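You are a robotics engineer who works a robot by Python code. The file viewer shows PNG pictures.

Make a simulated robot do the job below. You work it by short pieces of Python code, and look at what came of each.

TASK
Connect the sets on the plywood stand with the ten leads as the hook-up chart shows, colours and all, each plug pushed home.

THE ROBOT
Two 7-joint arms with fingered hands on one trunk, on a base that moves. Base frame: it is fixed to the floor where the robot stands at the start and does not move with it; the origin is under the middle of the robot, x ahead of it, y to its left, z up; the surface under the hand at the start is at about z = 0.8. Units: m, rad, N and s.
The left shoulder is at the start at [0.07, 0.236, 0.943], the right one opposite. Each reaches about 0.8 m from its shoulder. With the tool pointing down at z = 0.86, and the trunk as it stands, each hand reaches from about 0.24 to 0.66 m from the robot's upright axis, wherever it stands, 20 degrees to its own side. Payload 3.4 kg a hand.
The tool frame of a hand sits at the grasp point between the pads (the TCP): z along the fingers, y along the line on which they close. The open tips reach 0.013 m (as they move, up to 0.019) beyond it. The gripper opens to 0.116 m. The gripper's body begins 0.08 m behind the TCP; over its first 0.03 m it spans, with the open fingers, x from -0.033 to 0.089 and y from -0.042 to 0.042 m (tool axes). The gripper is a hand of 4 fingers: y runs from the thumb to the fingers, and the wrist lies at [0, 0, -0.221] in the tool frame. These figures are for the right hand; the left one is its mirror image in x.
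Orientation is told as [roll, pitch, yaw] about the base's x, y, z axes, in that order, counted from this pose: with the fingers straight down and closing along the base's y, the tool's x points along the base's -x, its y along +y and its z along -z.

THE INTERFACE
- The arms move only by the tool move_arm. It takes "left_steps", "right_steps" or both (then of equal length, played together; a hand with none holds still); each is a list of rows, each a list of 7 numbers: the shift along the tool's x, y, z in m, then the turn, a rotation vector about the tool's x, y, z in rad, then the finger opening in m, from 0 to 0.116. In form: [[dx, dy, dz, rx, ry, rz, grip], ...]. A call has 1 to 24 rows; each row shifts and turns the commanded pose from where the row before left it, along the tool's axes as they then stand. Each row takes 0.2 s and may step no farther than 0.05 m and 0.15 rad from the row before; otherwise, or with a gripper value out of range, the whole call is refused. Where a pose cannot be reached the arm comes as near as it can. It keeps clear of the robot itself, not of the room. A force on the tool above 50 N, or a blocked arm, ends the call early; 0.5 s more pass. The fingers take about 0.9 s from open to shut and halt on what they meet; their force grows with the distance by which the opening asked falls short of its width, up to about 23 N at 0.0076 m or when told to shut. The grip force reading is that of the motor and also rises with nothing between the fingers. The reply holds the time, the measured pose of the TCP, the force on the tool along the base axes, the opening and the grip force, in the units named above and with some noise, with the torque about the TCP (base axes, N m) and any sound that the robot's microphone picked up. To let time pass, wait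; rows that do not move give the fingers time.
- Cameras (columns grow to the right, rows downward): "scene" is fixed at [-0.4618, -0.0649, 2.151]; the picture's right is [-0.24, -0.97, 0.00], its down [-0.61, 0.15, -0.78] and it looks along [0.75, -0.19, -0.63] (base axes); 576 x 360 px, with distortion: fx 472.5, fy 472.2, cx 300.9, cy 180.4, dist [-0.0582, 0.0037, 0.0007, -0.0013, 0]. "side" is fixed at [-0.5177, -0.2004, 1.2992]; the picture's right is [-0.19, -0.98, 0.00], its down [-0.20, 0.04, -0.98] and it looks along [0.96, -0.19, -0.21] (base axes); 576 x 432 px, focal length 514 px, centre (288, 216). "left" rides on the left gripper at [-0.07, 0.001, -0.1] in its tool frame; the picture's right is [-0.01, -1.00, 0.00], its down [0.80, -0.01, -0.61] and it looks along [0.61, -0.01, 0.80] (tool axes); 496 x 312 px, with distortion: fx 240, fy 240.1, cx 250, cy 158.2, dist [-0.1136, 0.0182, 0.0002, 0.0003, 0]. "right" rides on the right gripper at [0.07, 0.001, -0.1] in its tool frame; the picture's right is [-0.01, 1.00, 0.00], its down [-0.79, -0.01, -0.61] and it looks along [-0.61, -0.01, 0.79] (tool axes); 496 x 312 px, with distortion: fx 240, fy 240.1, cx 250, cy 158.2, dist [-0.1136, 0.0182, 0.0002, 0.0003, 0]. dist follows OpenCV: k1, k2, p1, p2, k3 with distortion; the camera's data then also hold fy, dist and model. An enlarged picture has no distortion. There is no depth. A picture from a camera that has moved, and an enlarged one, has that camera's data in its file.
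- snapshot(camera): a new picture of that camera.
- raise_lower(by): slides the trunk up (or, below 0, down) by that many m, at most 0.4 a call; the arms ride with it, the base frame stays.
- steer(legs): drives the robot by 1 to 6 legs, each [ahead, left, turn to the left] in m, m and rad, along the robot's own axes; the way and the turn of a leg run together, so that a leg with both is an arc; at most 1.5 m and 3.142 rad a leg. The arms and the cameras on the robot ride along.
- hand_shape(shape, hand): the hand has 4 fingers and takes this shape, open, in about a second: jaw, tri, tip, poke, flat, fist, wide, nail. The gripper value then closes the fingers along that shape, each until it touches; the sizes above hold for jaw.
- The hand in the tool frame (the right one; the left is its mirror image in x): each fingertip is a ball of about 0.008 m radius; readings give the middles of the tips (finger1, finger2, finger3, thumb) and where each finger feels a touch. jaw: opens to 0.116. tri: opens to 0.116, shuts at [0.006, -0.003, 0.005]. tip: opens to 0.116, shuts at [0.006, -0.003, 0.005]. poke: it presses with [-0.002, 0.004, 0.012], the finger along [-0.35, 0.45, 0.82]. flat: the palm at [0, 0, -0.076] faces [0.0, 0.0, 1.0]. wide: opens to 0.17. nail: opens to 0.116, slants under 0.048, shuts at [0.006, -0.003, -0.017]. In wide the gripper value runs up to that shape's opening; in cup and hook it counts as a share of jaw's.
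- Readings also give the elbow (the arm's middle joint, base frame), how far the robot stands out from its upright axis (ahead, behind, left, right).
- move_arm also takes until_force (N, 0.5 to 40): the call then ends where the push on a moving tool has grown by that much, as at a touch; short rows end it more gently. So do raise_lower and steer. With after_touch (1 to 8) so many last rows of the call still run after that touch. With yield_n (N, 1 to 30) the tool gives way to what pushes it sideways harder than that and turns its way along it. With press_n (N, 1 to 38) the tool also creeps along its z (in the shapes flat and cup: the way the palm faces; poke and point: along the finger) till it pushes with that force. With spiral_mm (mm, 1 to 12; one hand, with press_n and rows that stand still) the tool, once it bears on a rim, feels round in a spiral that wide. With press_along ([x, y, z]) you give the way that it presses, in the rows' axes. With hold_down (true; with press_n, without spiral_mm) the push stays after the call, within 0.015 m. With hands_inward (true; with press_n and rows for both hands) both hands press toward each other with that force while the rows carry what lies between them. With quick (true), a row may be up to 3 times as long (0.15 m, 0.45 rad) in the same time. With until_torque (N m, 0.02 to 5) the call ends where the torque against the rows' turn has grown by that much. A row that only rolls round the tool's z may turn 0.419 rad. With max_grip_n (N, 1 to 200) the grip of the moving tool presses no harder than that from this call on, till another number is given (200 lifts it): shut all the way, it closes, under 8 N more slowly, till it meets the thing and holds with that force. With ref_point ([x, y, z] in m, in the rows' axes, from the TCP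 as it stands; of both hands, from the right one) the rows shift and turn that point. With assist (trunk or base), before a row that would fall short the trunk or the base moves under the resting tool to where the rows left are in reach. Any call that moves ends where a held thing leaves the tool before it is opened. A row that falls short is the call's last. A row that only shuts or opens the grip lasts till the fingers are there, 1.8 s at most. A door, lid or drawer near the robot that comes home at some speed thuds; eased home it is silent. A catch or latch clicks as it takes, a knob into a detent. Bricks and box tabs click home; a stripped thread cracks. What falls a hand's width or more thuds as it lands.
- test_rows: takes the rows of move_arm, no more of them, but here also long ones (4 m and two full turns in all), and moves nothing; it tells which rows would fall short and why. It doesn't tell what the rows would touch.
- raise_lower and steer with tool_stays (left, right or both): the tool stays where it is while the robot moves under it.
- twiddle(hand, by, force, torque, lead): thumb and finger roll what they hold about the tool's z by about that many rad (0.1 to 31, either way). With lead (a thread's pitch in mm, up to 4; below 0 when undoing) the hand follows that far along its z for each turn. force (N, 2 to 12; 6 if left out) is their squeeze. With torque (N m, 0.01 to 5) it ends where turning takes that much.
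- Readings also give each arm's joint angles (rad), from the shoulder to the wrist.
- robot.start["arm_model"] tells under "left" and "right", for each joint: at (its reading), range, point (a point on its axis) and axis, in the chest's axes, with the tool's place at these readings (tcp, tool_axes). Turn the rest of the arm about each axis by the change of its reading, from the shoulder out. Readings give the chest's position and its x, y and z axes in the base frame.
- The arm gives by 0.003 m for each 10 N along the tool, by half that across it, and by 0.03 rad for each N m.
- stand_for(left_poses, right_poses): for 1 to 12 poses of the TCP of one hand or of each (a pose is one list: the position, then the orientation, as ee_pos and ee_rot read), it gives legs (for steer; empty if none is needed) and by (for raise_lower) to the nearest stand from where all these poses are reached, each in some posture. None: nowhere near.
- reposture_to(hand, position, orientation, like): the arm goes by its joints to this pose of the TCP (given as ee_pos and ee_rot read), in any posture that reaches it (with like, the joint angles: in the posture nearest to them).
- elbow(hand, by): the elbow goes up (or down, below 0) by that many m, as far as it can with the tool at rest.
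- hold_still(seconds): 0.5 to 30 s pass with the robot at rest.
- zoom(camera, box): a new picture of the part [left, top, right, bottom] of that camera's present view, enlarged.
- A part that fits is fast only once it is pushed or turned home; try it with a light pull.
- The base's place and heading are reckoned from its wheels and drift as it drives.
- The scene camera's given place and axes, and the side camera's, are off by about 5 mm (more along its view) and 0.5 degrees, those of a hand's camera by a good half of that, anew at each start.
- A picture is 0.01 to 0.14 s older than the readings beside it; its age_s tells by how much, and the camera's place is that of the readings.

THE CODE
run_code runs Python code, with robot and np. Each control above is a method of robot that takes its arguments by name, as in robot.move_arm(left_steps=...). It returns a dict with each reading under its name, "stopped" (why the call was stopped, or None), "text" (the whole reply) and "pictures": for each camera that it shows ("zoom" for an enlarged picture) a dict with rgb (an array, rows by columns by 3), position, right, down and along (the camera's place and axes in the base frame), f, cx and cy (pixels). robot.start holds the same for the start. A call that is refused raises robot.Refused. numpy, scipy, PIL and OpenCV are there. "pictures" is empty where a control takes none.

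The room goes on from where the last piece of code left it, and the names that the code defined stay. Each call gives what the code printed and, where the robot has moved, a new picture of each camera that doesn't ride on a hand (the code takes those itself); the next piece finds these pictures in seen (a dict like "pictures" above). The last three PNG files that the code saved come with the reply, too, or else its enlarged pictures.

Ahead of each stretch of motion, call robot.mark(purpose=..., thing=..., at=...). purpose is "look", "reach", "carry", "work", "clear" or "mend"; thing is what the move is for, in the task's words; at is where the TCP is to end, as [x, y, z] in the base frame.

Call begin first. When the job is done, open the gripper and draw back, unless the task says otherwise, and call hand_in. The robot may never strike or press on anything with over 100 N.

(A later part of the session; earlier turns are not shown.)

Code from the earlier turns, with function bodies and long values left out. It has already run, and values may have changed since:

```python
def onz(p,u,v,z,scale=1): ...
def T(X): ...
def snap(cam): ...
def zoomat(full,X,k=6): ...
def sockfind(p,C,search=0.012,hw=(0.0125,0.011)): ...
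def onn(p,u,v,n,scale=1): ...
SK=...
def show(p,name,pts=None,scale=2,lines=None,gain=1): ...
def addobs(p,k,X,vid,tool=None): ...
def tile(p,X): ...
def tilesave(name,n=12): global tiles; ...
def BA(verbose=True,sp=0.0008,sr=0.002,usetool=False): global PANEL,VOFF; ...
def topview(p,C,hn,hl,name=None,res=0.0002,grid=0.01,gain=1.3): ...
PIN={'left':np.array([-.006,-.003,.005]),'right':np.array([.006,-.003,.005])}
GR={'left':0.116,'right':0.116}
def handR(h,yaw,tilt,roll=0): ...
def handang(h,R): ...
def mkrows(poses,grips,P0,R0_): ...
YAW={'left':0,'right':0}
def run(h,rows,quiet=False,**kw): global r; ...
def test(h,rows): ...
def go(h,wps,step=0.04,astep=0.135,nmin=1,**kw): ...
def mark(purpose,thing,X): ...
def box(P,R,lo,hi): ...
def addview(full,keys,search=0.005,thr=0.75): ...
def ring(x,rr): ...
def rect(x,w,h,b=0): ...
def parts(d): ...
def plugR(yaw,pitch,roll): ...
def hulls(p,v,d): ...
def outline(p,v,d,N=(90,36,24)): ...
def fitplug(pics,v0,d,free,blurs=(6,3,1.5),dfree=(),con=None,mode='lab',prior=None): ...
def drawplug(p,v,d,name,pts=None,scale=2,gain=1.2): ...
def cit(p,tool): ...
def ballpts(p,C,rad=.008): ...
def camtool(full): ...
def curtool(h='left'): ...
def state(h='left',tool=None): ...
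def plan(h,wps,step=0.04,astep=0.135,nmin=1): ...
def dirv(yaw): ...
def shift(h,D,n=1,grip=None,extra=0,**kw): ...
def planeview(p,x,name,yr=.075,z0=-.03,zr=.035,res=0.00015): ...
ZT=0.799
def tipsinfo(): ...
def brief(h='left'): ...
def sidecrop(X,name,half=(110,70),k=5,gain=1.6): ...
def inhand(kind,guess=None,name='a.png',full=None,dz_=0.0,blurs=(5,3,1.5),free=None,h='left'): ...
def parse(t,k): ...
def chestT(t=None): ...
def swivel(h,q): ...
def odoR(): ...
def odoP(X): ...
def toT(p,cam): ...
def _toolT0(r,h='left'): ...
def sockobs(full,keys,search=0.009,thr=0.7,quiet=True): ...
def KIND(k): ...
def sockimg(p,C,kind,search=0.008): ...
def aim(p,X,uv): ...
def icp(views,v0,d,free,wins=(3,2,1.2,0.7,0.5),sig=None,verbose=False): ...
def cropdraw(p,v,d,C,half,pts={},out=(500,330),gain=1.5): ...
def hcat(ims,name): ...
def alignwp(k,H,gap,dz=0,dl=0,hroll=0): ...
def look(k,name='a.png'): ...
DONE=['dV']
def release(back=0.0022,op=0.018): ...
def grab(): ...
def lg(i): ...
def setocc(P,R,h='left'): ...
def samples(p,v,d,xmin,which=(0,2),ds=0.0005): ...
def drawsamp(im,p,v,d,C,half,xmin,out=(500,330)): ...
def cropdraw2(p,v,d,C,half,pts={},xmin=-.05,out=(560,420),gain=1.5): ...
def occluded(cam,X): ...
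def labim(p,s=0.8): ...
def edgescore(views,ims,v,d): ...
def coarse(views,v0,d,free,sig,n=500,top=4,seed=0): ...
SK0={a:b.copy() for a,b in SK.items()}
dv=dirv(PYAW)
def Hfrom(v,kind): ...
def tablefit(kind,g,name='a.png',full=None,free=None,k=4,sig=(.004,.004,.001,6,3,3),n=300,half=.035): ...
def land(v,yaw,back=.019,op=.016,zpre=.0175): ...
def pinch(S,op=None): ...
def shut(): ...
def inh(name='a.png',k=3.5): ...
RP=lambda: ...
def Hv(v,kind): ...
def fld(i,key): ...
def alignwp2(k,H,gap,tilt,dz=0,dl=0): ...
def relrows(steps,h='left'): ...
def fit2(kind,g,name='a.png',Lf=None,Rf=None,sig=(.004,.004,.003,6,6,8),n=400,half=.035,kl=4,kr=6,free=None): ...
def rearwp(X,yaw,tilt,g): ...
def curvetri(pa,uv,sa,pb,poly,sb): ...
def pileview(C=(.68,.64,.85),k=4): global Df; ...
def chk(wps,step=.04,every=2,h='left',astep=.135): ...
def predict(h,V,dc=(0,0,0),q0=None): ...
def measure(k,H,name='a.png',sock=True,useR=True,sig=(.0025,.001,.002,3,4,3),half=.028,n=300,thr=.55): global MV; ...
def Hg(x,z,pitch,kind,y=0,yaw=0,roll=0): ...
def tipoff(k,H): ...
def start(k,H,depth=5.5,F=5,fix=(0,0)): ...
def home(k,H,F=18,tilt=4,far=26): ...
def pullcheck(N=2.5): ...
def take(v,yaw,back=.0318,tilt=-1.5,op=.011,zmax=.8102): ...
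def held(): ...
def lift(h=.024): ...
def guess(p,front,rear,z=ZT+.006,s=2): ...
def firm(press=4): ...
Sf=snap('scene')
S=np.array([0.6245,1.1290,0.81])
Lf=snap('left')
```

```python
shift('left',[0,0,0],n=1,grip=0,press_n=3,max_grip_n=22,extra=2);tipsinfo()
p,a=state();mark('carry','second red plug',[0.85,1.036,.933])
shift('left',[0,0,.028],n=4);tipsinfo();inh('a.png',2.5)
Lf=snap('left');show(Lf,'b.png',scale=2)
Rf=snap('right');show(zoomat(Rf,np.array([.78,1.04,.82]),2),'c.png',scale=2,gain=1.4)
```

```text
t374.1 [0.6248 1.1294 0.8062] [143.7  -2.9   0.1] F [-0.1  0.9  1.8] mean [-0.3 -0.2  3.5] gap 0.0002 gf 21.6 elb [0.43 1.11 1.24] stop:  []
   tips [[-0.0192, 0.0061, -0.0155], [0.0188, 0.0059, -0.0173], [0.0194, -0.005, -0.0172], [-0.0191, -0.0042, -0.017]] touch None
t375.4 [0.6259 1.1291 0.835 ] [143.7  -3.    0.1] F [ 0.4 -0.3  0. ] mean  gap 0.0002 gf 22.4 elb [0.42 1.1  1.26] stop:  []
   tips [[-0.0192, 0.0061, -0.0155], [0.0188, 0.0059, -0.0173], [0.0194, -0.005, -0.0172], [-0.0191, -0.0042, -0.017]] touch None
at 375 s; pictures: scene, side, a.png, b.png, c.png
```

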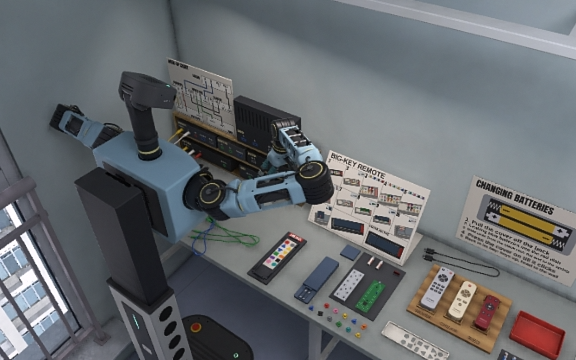

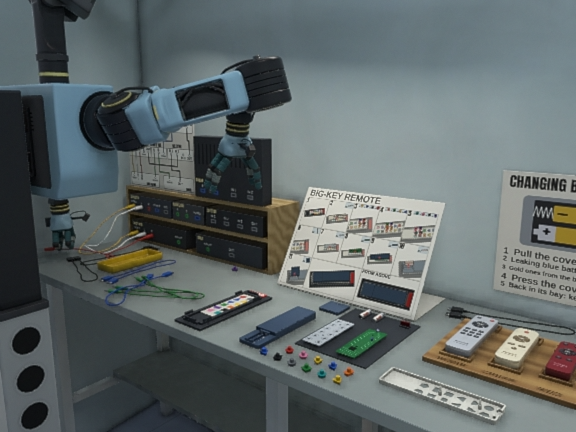

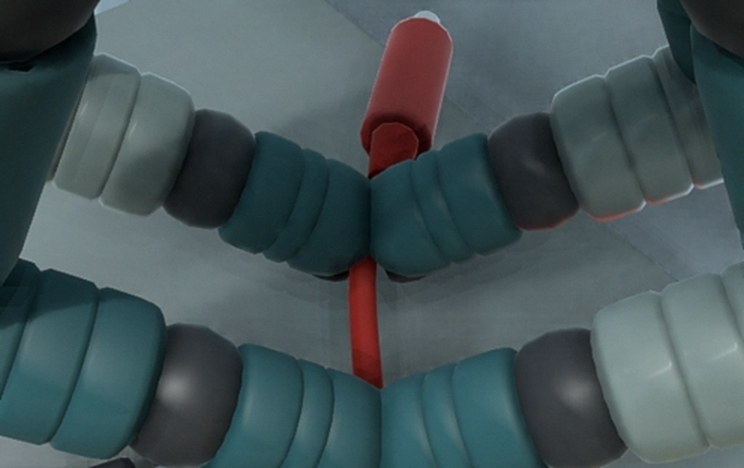

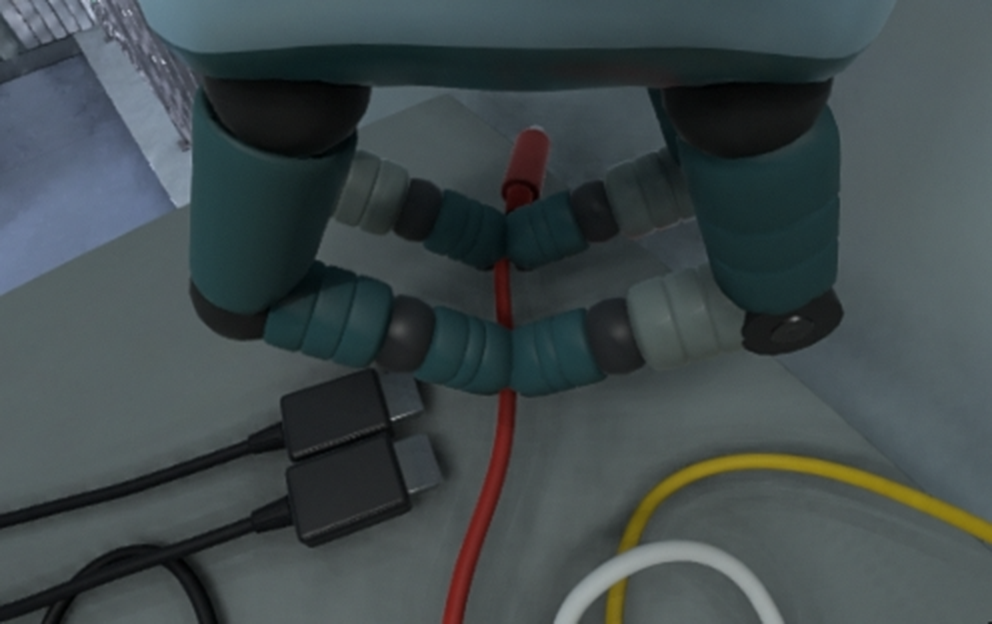

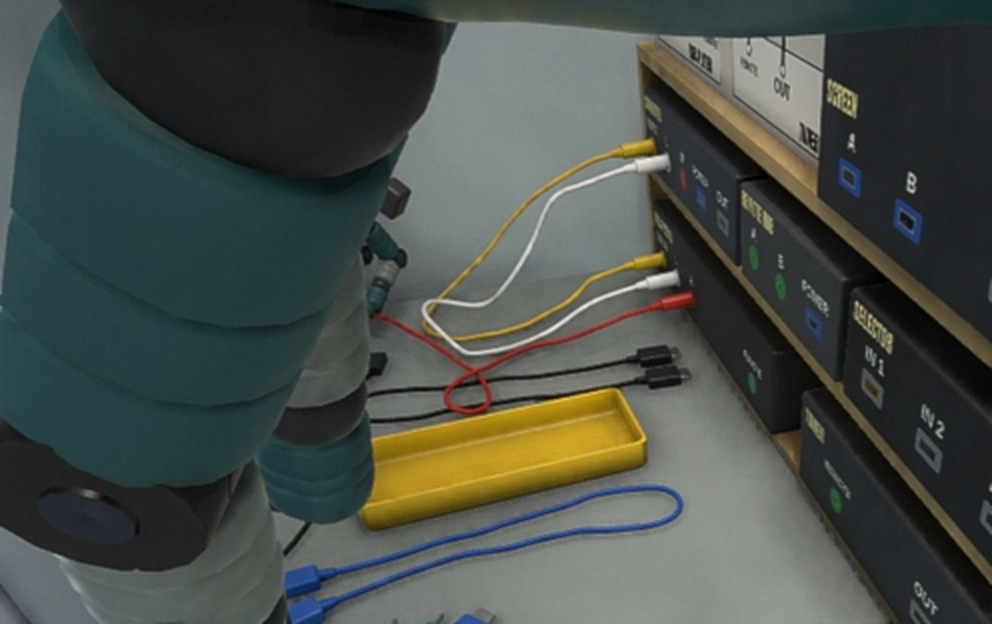

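```python
SK0['cR']=np.array([0.9275,1.036,0.9332]);SK['cR']=SK0['cR'].copy()
H,v=measure('cR',Hg(43,5,-5,'rca',y=7,yaw=-11),sock=False,useR=False,sig=(.002,.002,.0015,4,4,3))
w=alignwp('cR',H,.022);print(np.round(w,3))
W=[[0.635,1.075,.875,120,-2,0,0],[0.68,1.01,.915,70,0,0,0],[0.77,1.01,.935,25,3,0,0],w]
chk(W)
```

```text
in hand [47.6  9.2  5.8] [-10.2  -1.3  -0. ] | world ang [133.5  -4.2  -0.5] | socket-tip (ahead,left,up) [ 337.6 -143.1  107.1] [(110, 0.09, 0.01)] 0.63
[ 0.847  1.035  0.938 11.483  1.275  0.     0.   ]
19 every row is in reach
left fingertips at the last pose, as now bent (base frame): [[1.302, 0.046, 0.936], [1.332, 0.022, 0.938], [1.339, 0.031, 0.938], [1.308, 0.054, 0.937]]
[[ 0.63  1.12  0.84  0.42  1.11  1.26  0.    0.61  1.63 -1.39  1.71  1.54 -0.75  0.95]
 [ 0.63  1.08  0.87  0.41  1.11  1.27  0.    0.64  1.67 -1.35  1.88  1.44 -0.84  0.85]
 [ 0.64  1.06  0.89  0.41  1.11  1.27  0.    0.65  1.67 -1.32  1.99  1.38 -0.92  0.71]
 [ 0.65  1.03  0.9   0.42  1.11  1.27  0.    0.67  1.65 -1.28  2.06  1.34 -1.    0.55]
 [ 0.67  1.01  0.91  0.42  1.11  1.26  0.    0.7   1.61 -1.25  2.09  1.31 -1.08  0.35]
 [ 0.69  1.01  0.92  0.43  1.11  1.26  0.    0.72  1.57 -1.22  2.07  1.31 -1.14  0.1 ]
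 [ 0.71  1.01  0.93  0.44  1.11  1.25  0.    0.74  1.53 -1.19  2.03  1.3  -1.18 -0.17]
 [ 0.74  1.01  0.93  0.45  1.1   1.24  0.    0.78  1.46 -1.17  1.95  1.3  -1.22 -0.46]
 [ 0.79  1.01  0.94  0.48  1.09  1.22  0.    0.85  1.32 -1.14  1.74  1.32 -1.3  -0.82]
 [ 0.85  1.03  0.94  0.53  1.07  1.2   0.    0.94  1.13 -1.12  1.42  1.32 -1.39 -1.14]]
at 375 s; pictures: scene, side, a.png
```

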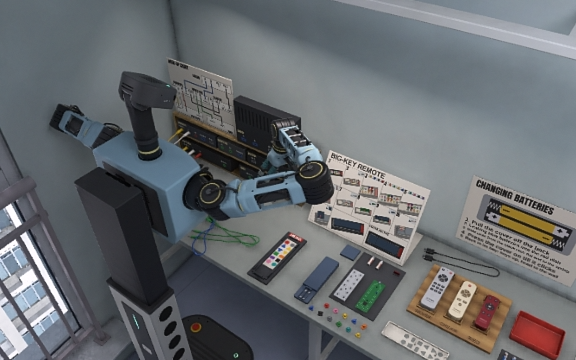

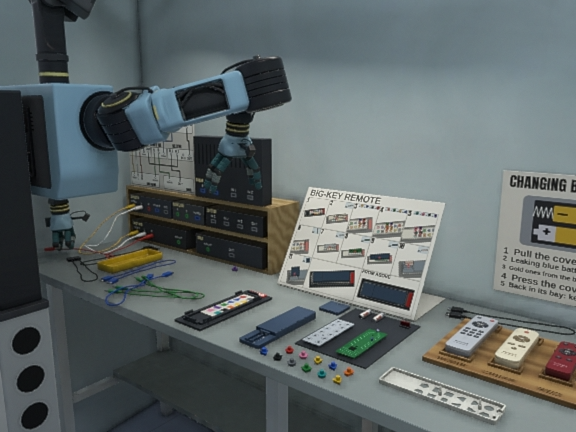

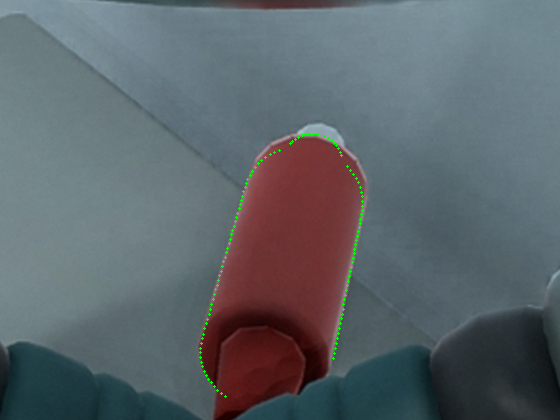

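```python
W[-1]=[0.848,1.035,.934,11.5,5,0,0]
go('left',W,step=.03)
H,v=measure('cR',Hg(45,5,-4,'rca',y=8,yaw=-10),sig=(.0025,.002,.002,3,4,3))
Rf=snap('right');show(zoomat(Rf,np.array([.80,1.04,.86]),2),'c.png',scale=2,gain=1.4)
```

```text
t379.9 [0.8495 1.0278 0.9327] [11.5  4.7  0.3] F [-0.1 -0.1 -0.5] mean  gap 0.0002 gf 21.6 elb [0.52 1.07 1.2 ] stop:  []
socket off prior by [-1.  -0.  -0.3]
right cam socket off (mm) [-0.3 -1. ] 0.74
in hand [47.1  6.6  6.6] [-5.8 -2.   0.3] | world ang [5.7 2.6 1.1] | socket-tip (ahead,left,up) [20.   3.8  2.4] [(106, 0.06, 0.03), (136, 0.18, 0.17)] 1.53
at 381 s; pictures: scene, side, a.png, c.png
```

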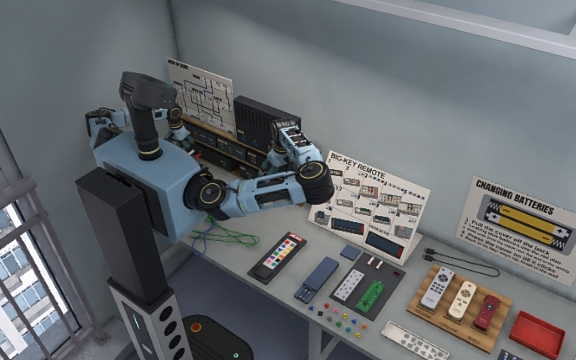

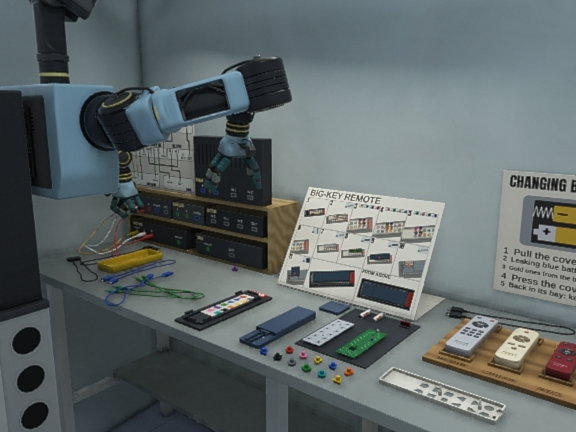

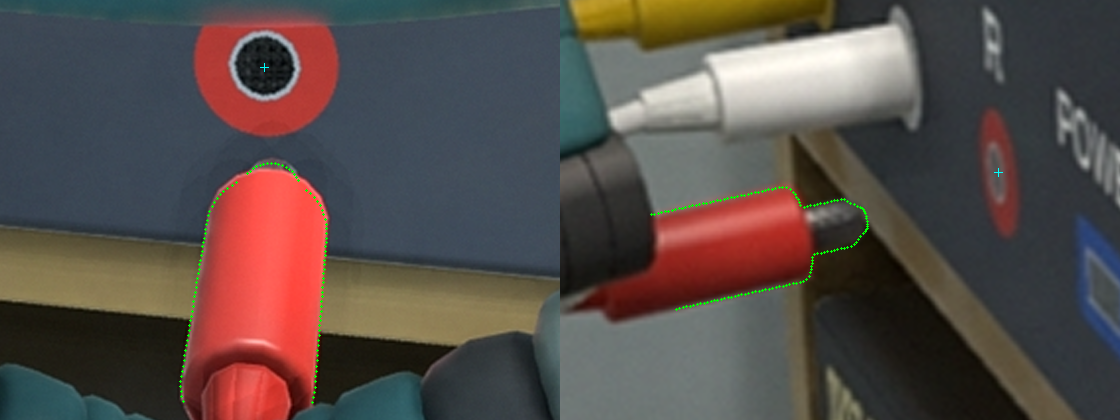

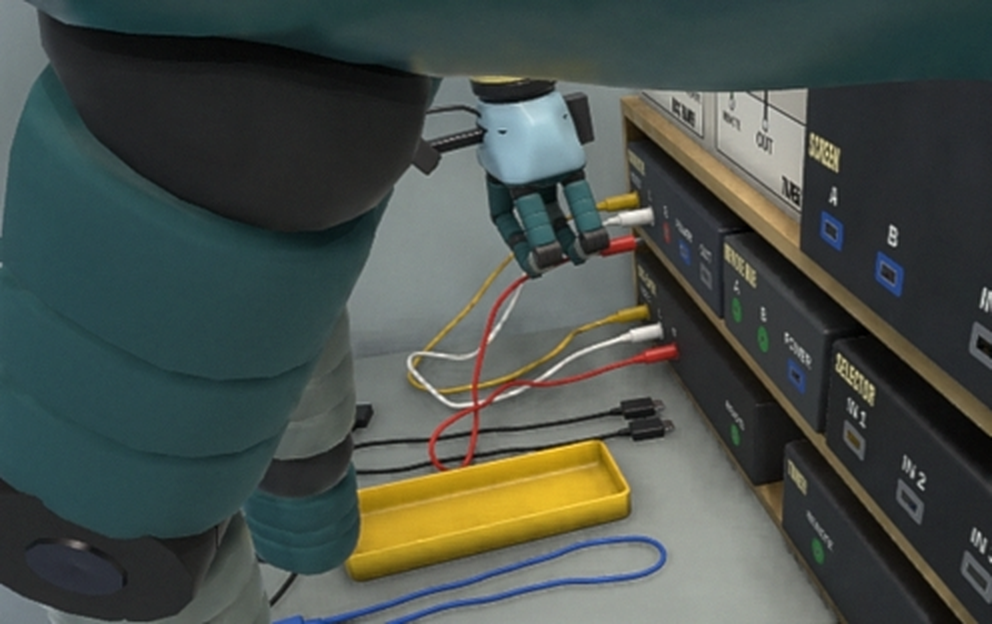

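```python
k='cR';mark('work','second red plug',SK[k]-dv*.046)
go('left',[alignwp(k,H,.005)],step=.008,astep=.05)
H,v=measure(k,H,sock=False,sig=(.001,.001,.001,2,2,3),n=120)
```

```text
t381.8 [0.8641 1.0371 0.9386] [ 6.8  2.  -0.1] F [-0.1 -0.  -0.1] mean  gap 0.0002 gf 22.0 elb [0.54 1.06 1.2 ] stop:  []
in hand [46.4  6.4  7.7] [-5.6 -1.6  0.3] | world ang [1.2 0.4 0.5] | socket-tip (ahead,left,up) [ 5.7 -0.6  0.3] [(83, 0.06, -0.05), (149, 0.13, 0.11)] 1.39
at 382 s; pictures: scene, side, a.png
```

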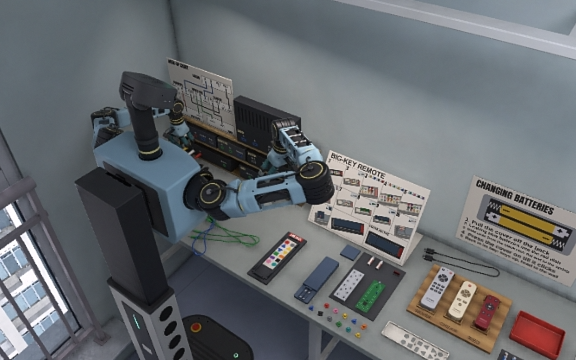

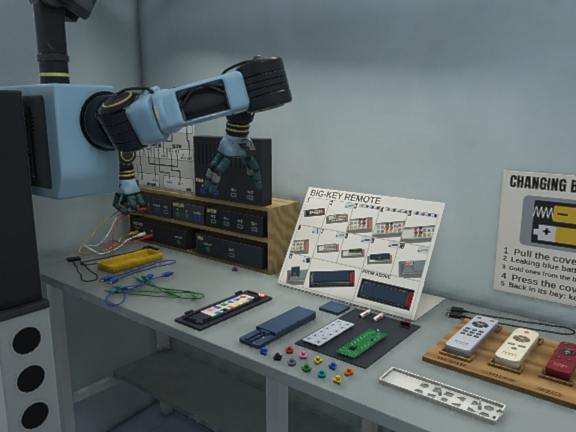

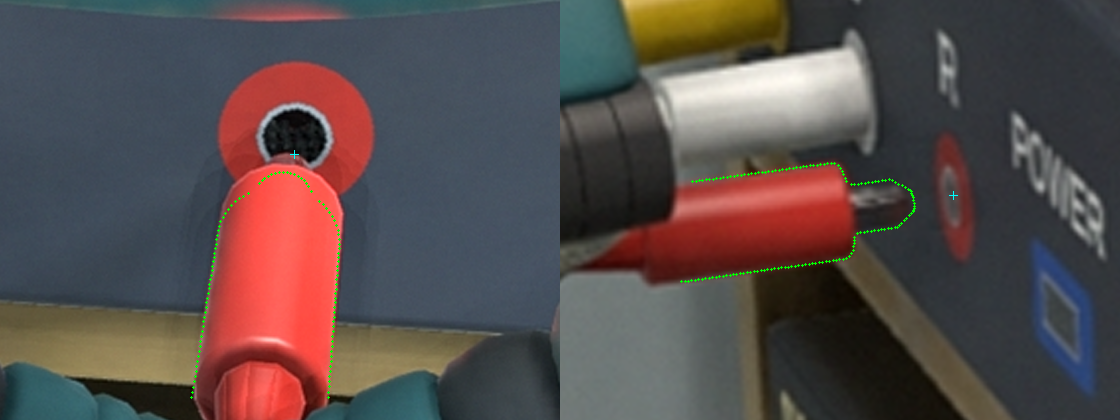

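```python
H,v=measure(k,Hg(47.1,6.6,-2,'rca',y=6.6,yaw=-5.8),sock=False,sig=(.001,.001,.001,2,2,3),n=160)
print(state())
```

```text
in hand [46.6  6.5  7.5] [-5.8 -0.6  0. ] | world ang [1.1 1.4 0.1] | socket-tip (ahead,left,up) [ 5.6 -0.6 -0.1] [(94, 0.09, -0.05), (139, 0.16, 0.09)] 1.4
(array([0.8641, 1.0371, 0.9386]), array([ 6.8118,  2.0144, -0.0681]))
at 382 s; pictures: a.png
```

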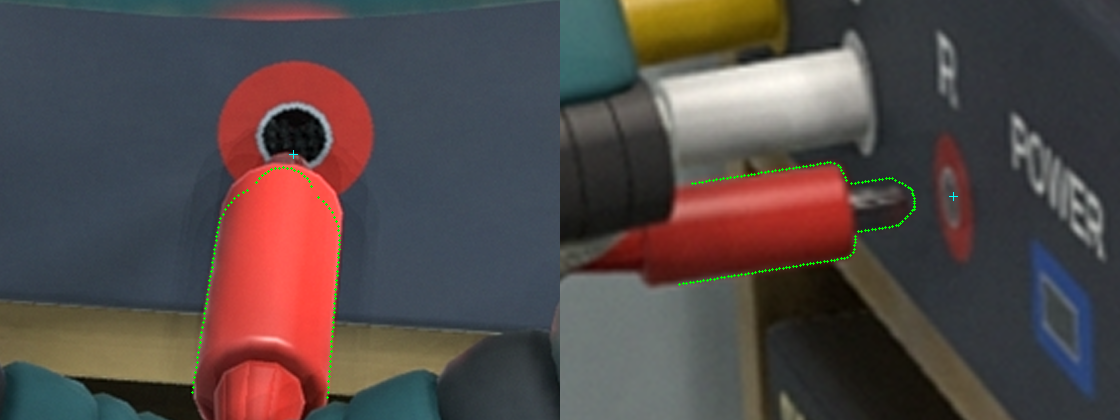

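```python
o=start(k,H,depth=6.5,F=6)
if o[0]<-3:
    run('left',relrows([(2.5,0,0,0)]*6),until_force=16);print(tipoff(k,H))
look(k)
```

```text
before start [ 5.6 -0.6 -0. ] 1.4
t383.5 [0.8756 1.0358 0.9386] [ 6.8  2.1 -0. ] F [-5.8 -0.3 -0.7] mean  gap 0.0002 gf 22.2 elb [0.55 1.06 1.19] stop:  []
after start [-5.9  1.  -0.1] 1.5
   tips [[-0.0192, 0.0061, -0.0155], [0.0186, 0.0053, -0.0156], [0.0194, -0.005, -0.0172], [-0.0191, -0.0042, -0.017]] touch None
t385.3 [0.8838 1.0362 0.9387] [6.8 2.2 0.1] F [-19.9  -0.8   0.9] mean  gap 0.0002 gf 21.6 elb [0.56 1.05 1.19] stop:  ['heard: snap']
(array([-14.1607,   0.7098,  -0.2492]), np.float64(1.5834059195701844))
at 385 s; pictures: scene, side, a.png
```

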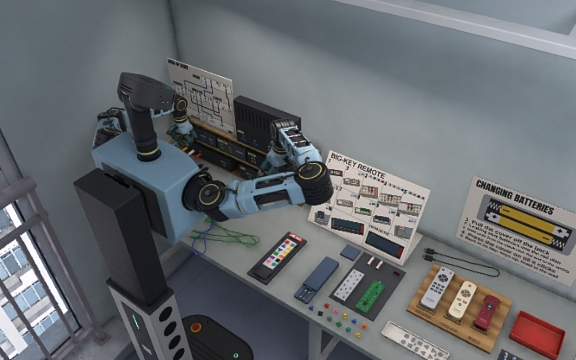

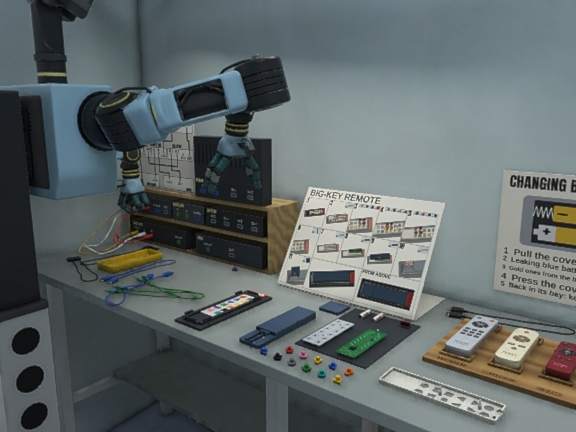

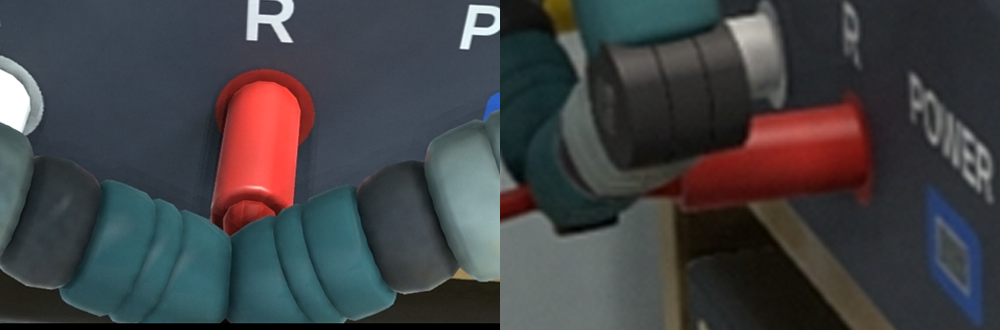

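```python
pullcheck();mark('clear','second red plug',[.84,1.0,.99]);release(back=.001,op=.016);DONE.append('cR')
Rf=snap('right');show(Rf,'a.png',scale=2.2,gain=1.4)
Df=snap('side');show(zoomat(Df,np.array([.66,.66,.8]),4.5),'b.png',scale=2,gain=1.3)
Sf=snap('scene');show(zoomat(Sf,np.array([.64,.6,.8]),5),'c.png',scale=2,gain=1.3)
```

```text
t386.1 [0.8823 1.0375 0.9382] [ 6.9  2.3 -0. ] F [-11.2   0.3   0. ] mean  gap 0.0002 gf 22.2 elb [0.55 1.06 1.19] stop:  []
t386.7 [0.8808 1.0364 0.9389] [ 6.8  2.2 -0.1] F [-2.7  0.4 -0.2] mean [-4.   0.1  0. ] gap 0.0002 gf 21.9 elb [0.56 1.06 1.19] stop:  []
pull -4.0 N, gave -3.0 mm
at 389 s; pictures: scene, side, a.png, b.png, c.png
```

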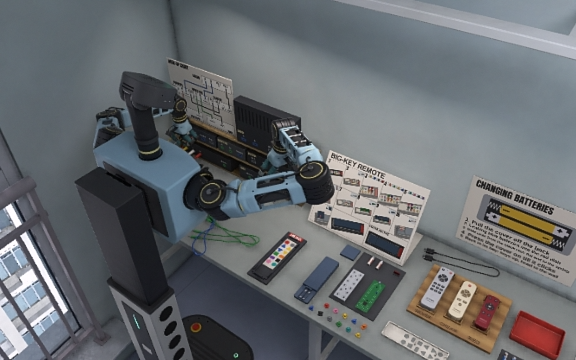

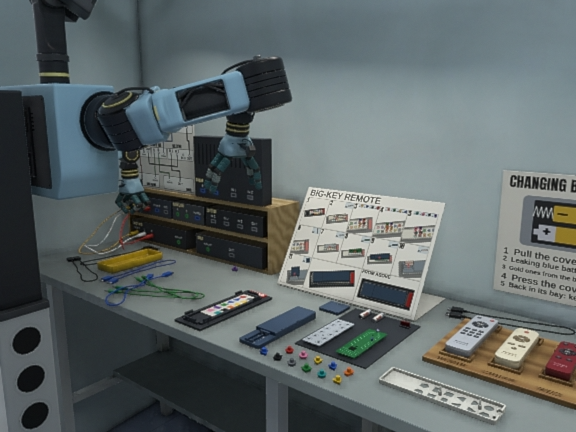

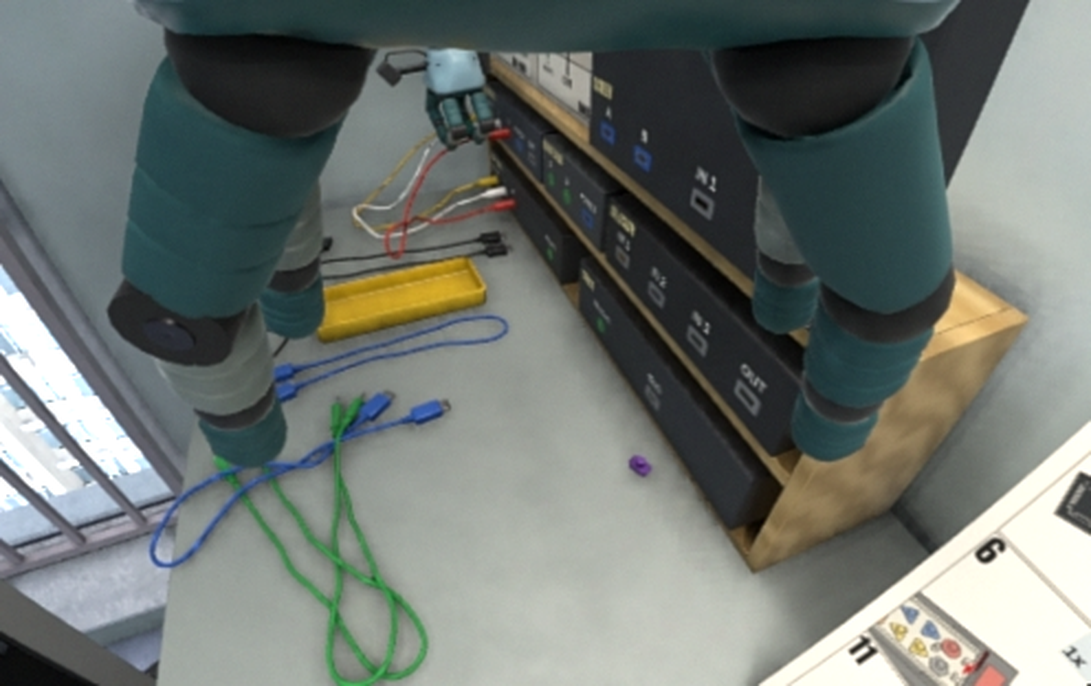

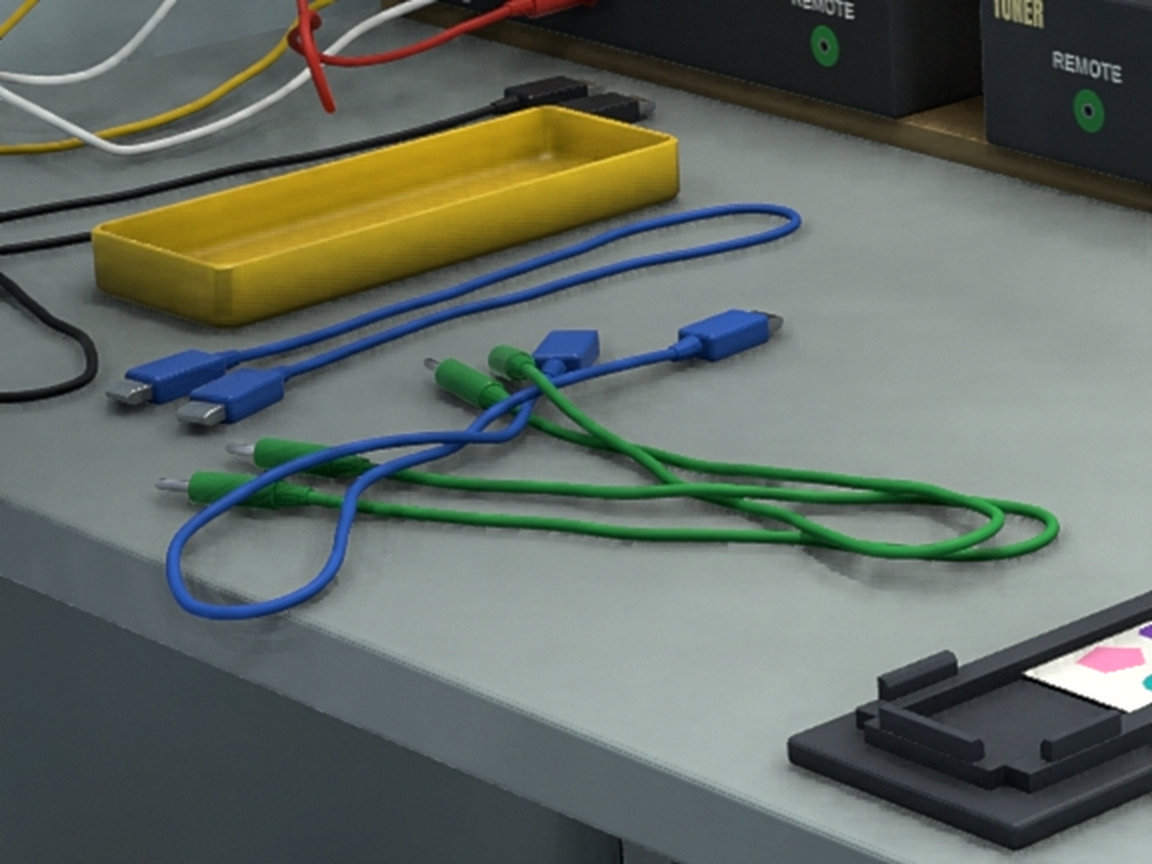

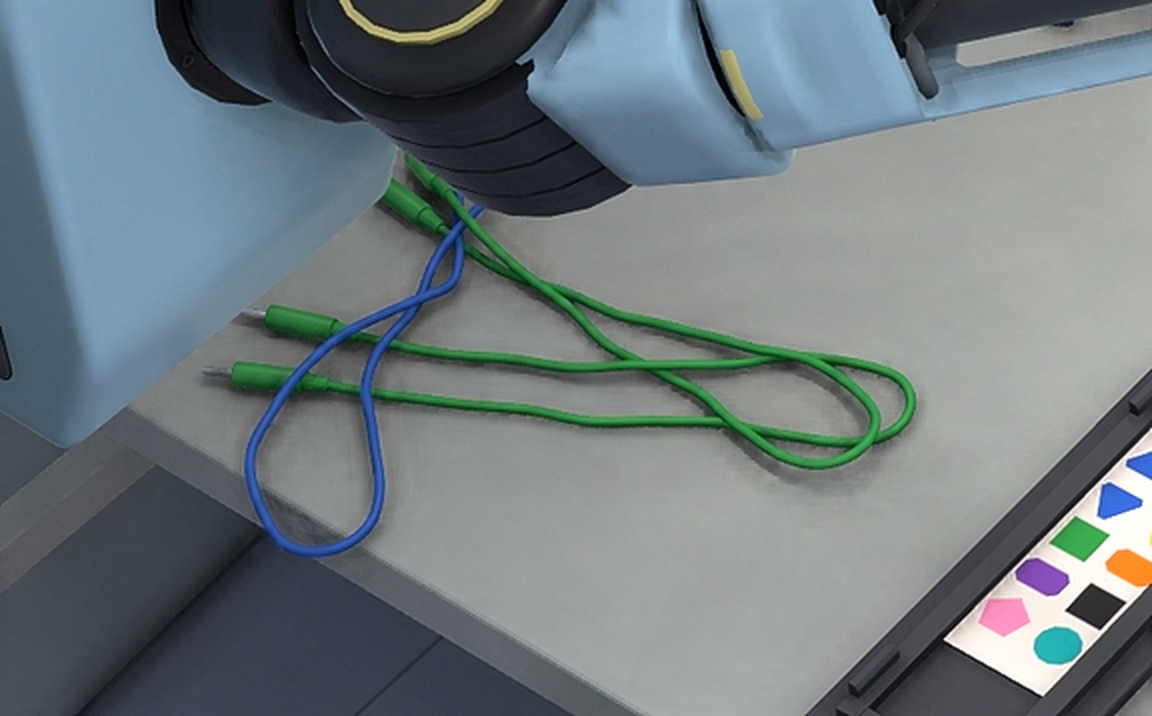

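```python
Rf=snap('right');pr=zoomat(Rf,np.array([.69,.69,.805]),5);show(pr,'a.png',scale=2.2,gain=1.4)
Df=snap('side');pd=zoomat(Df,np.array([.68,.70,.805]),11);show(pd,'b.png',scale=2,gain=1.3)
pr2=zoomat(Rf,np.array([.64,.62,.805]),1.8);topview(pr2,np.array([.64,.62,ZT+.004]),.17,.2,'c.png',res=.0004,grid=.02)
print(Rf['position'])
```

```text
[0.744  0.3461 1.1819]
at 389 s; pictures: a.png, b.png, c.png
```

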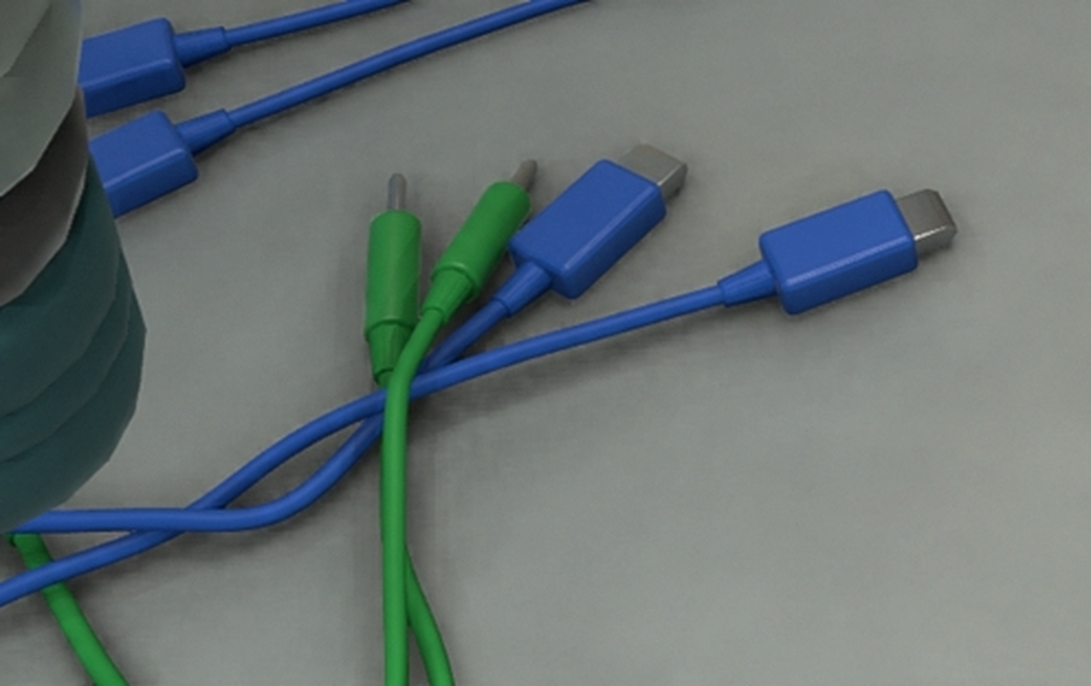

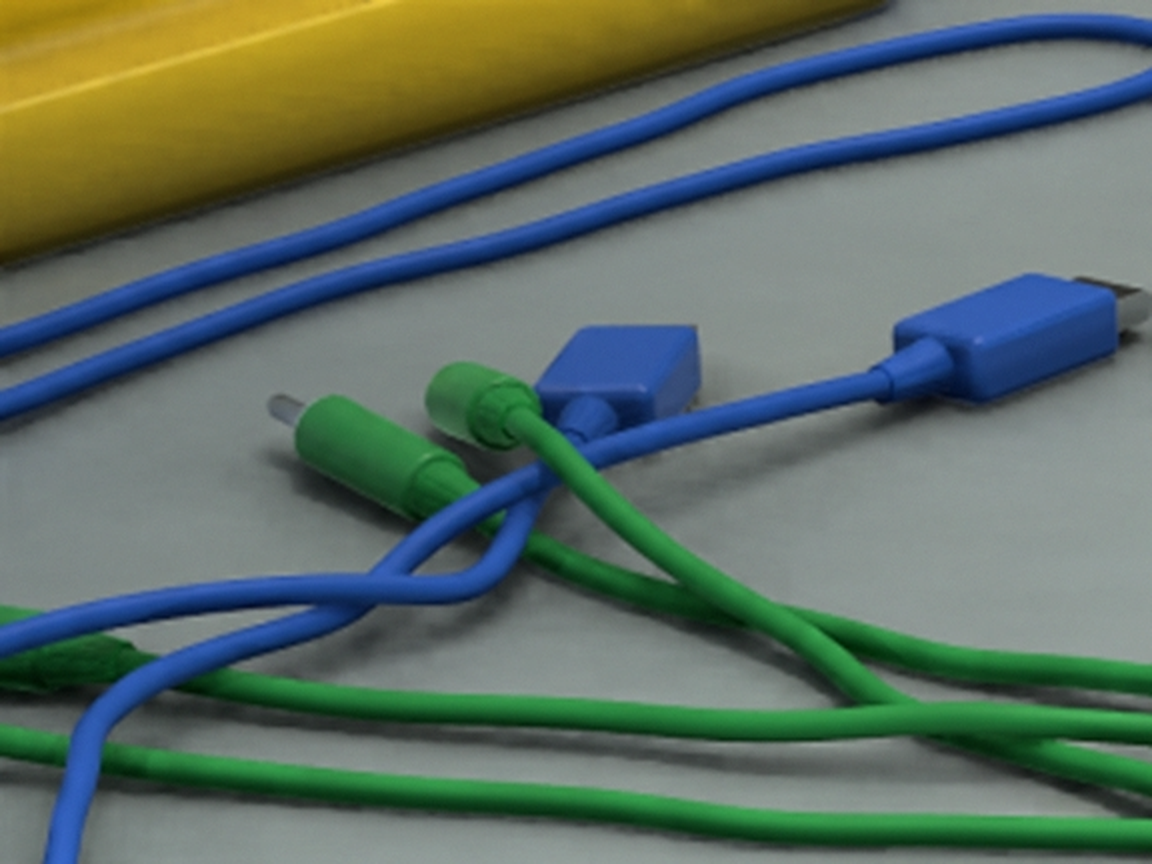

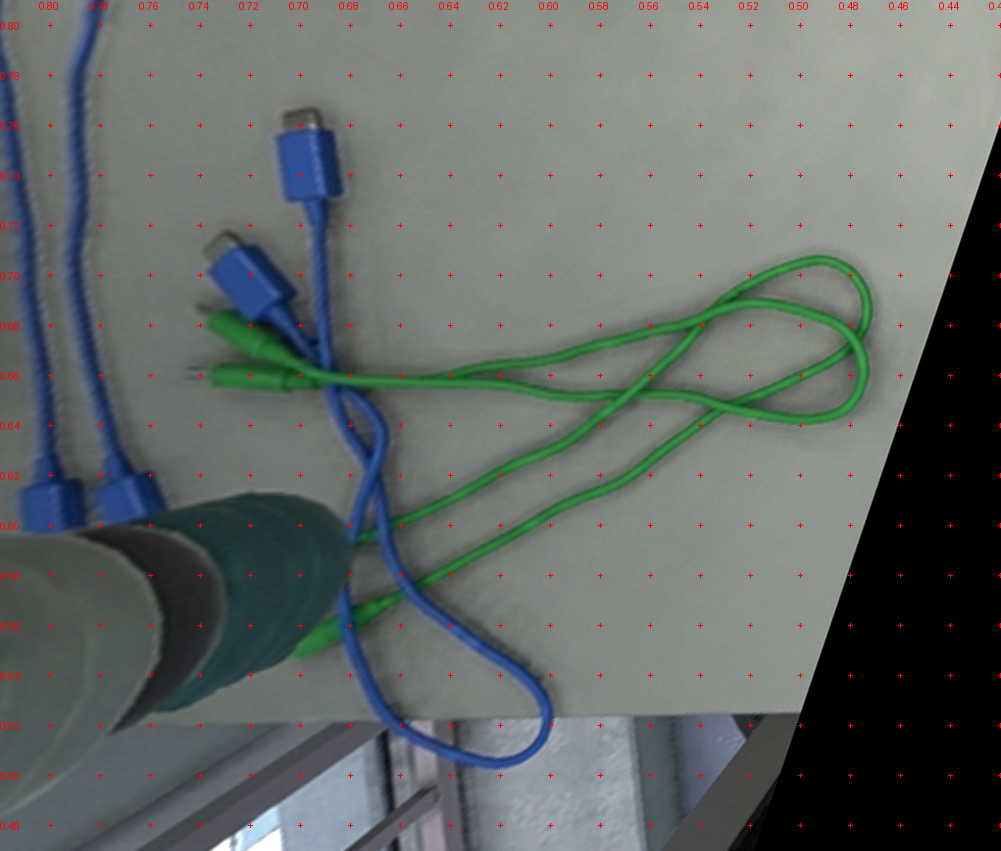

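```python
print(PIN,YAW,GR)
C=np.array([.52,.63,.81])
ps=zoomat(Sf,C,12);pd=zoomat(Df,C,12);pr=zoomat(Rf,C,5)
show(ps,'a.png',scale=1.5,gain=1.3);show(pd,'b.png',scale=1.5,gain=1.3);show(pr,'c.png',scale=1.5,gain=1.3)
```

```text
{'left': array([ 0.019,  0.   , -0.017]), 'right': array([-0.019,  0.   ,  0.005])} {'left': np.float64(7.077539329289674), 'right': np.float64(72.0)} {'left': 0.016, 'right': 0.116}
at 389 s; pictures: a.png, b.png, c.png
```

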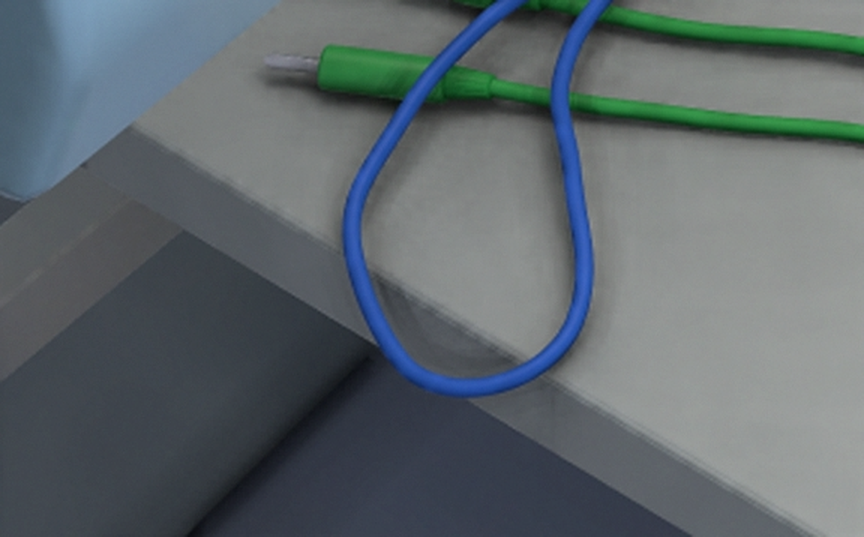

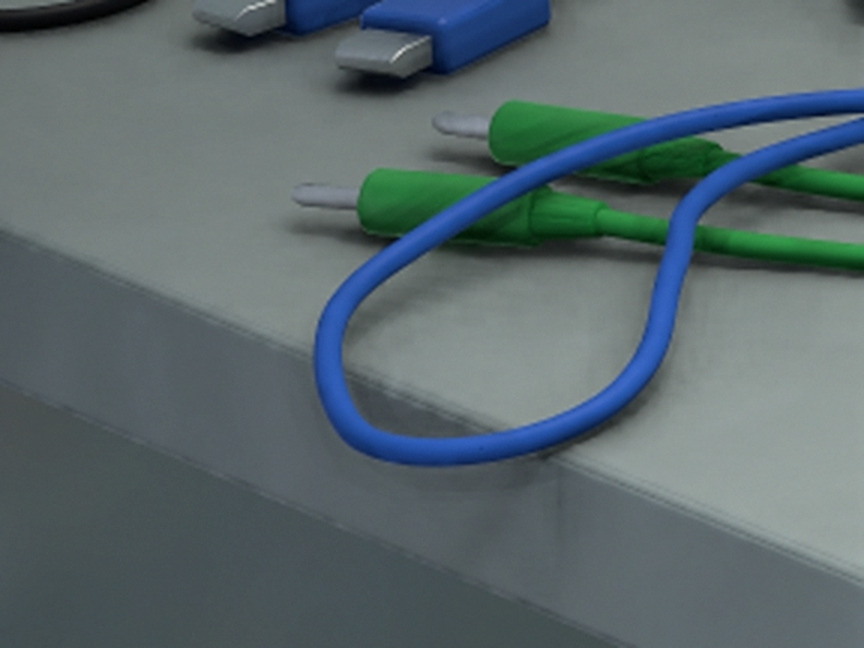

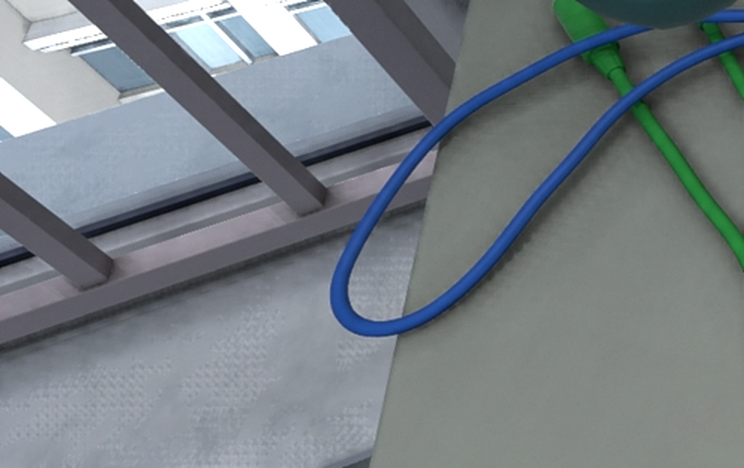

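```python
polyD=[(345,300),(327,350),(335,410),(375,445),(440,452),(520,440),(590,410),(645,365),(665,310),(680,240)]
for uv in [(375,212),(342,275),(342,312),(375,328),(420,317),(470,278),(520,222)]:
    X,e=curvetri(pr,uv,1.5,pd,polyD,1.5);print(uv,np.round(X,4),np.round(e[0],4),np.round(onz(pr,*uv,ZT+.002,1.5),4))
for yaw,tilt in [(110,-20),(130,-20),(130,20),(60,-20)]:
    print(yaw,tilt)
    chk([[.86,1.02,.975,10,2,0,.016],[.70,.85,.96,yaw*.6,0,0,.016],[.53,.63,.88,yaw,tilt,0,.016],[.512,.605,.81,yaw,tilt,0,.016]],step=.05,every=5)
```

```text
(375, 212) [0.509  0.6398 0.8028] 0.0 [0.5079 0.6411 0.801 ]
(342, 275) [0.5032 0.6239 0.8001] 0.0 [0.5037 0.6233 0.801 ]
(342, 312) [0.5051 0.613  0.799 ] 0.0 [0.5063 0.6117 0.801 ]
(375, 328) [0.5328 0.5848 0.8292] 0.0 [0.5158 0.6039 0.801 ]
(420, 317) [0.5349 0.5935 0.8156] 0.0 [0.5266 0.6033 0.801 ]
(470, 278) [0.5342 0.6149 0.7952] 0.0 [0.5373 0.6109 0.801 ]
(520, 222) [0.5517 0.6187 0.8088] 0.0 [0.5476 0.6244 0.801 ]
110 -20
18 every row is in reach
left fingertips at the last pose, as now bent (base frame): [[0.791, -0.034, 0.822], [0.809, -0.003, 0.81], [0.781, 0.013, 0.809], [0.763, -0.018, 0.822]]
[[ 0.87  1.03  0.96  0.54  1.06  1.2   0.    1.    1.08 -1.1   1.36  1.31 -1.45 -1.21]
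 [ 0.76  0.92  0.97  0.5   1.09  1.21  0.    0.87  1.24 -1.1   2.04  1.27 -1.49 -0.06]
 [ 0.65  0.79  0.95  0.52  1.06  1.16  0.    0.73  1.07 -1.17  2.39  1.09 -1.53  1.06]
 [ 0.53  0.63  0.88  0.49  0.98  1.05  0.    0.31  0.66 -1.45  2.39  0.29 -1.42  1.87]]
130 -20
20 left hand would fall short: row 16 (row 16: joint 4 at its end (1 is at the shoulder); short by 0.012 m and 0.052 rad; another posture of the arm reaches the last pose; with assist the robot looks for a place from which the rows are in reach)
left fingertips at the last pose, as now bent (base frame): [[0.805, -0.033, 0.822], [0
[[ 0.87  1.03  0.96  0.54  1.06  1.2   0.    1.    1.08 -1.1   1.37  1.31 -1.45 -1.21]
 [ 0.77  0.93  0.97  0.5   1.08  1.21  0.    0.88  1.24 -1.1   1.99  1.28 -1.49 -0.09]
 [ 0.68  0.83  0.96  0.52  1.07  1.18  0.    0.78  1.13 -1.14  2.3   1.15 -1.55  0.97]
 [ 0.58  0.7   0.92  0.49  1.01  1.07  0.02  0.34  0.78 -1.14  2.45  0.59 -1.56  1.85]]
130 20
21 every row is in reach
left fingertips at the last pose, as now bent (base frame): [[0.805, -0.033, 0.796], [0.811, 0.002, 0.81], [0.779, 0.008, 0.809], [0.773, -0.028, 0.796]]
[[ 0.87  1.03  0.96  0.54  1.06  1.2   0.    1.    1.07 -1.1   1.36  1.31 -1.45 -1.21]
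 [ 0.77  0.93  0.97  0.5   1.08  1.21  0.    0.89  1.24 -1.09  1.96  1.29 -1.49 -0.15]
 [ 0.69  0.84  0.96  0.51  1.07  1.18  0.    0.8   1.14 -1.13  2.27  1.16 -1.55  0.87]
 [ 0.6   0.72  0.93  0.57  0.96  1.09  0.    0.7   0.59 -1.33  2.24  0.9  -1.96  1.92]
 [ 0.51  0.6   0.81  0.57  0.84  1.04  0.    0.62  0.12 -1.68  1.67  0.84 -1.75  2.34]]
60 -20
15 every row is in reach
left fingertips at the last pose, as now bent (base frame): [[0.763, -0.017, 0.822], [0.798, -0.011, 0.81], [0.792, 0.021, 0.809], [0.757, 0.014, 0.822]]
[[ 0.87  1.03  0.96  0.54  1.06  1.2   0.    1.01  1.07 -1.1   1.36  1.31 -1.45 -1.22]
 [ 0.72  0.87  0.96  0.5   1.09  1.2   0.    0.83  1.24 -1.14  2.23  1.22 -1.49 -0.05]
 [ 0.58  0.69  0.92  0.53  1.02  1.11  0.    0.62  0.83 -1.32  2.42  0.97 -1.5   0.84]]
at 389 s; pictures: scene, side
```

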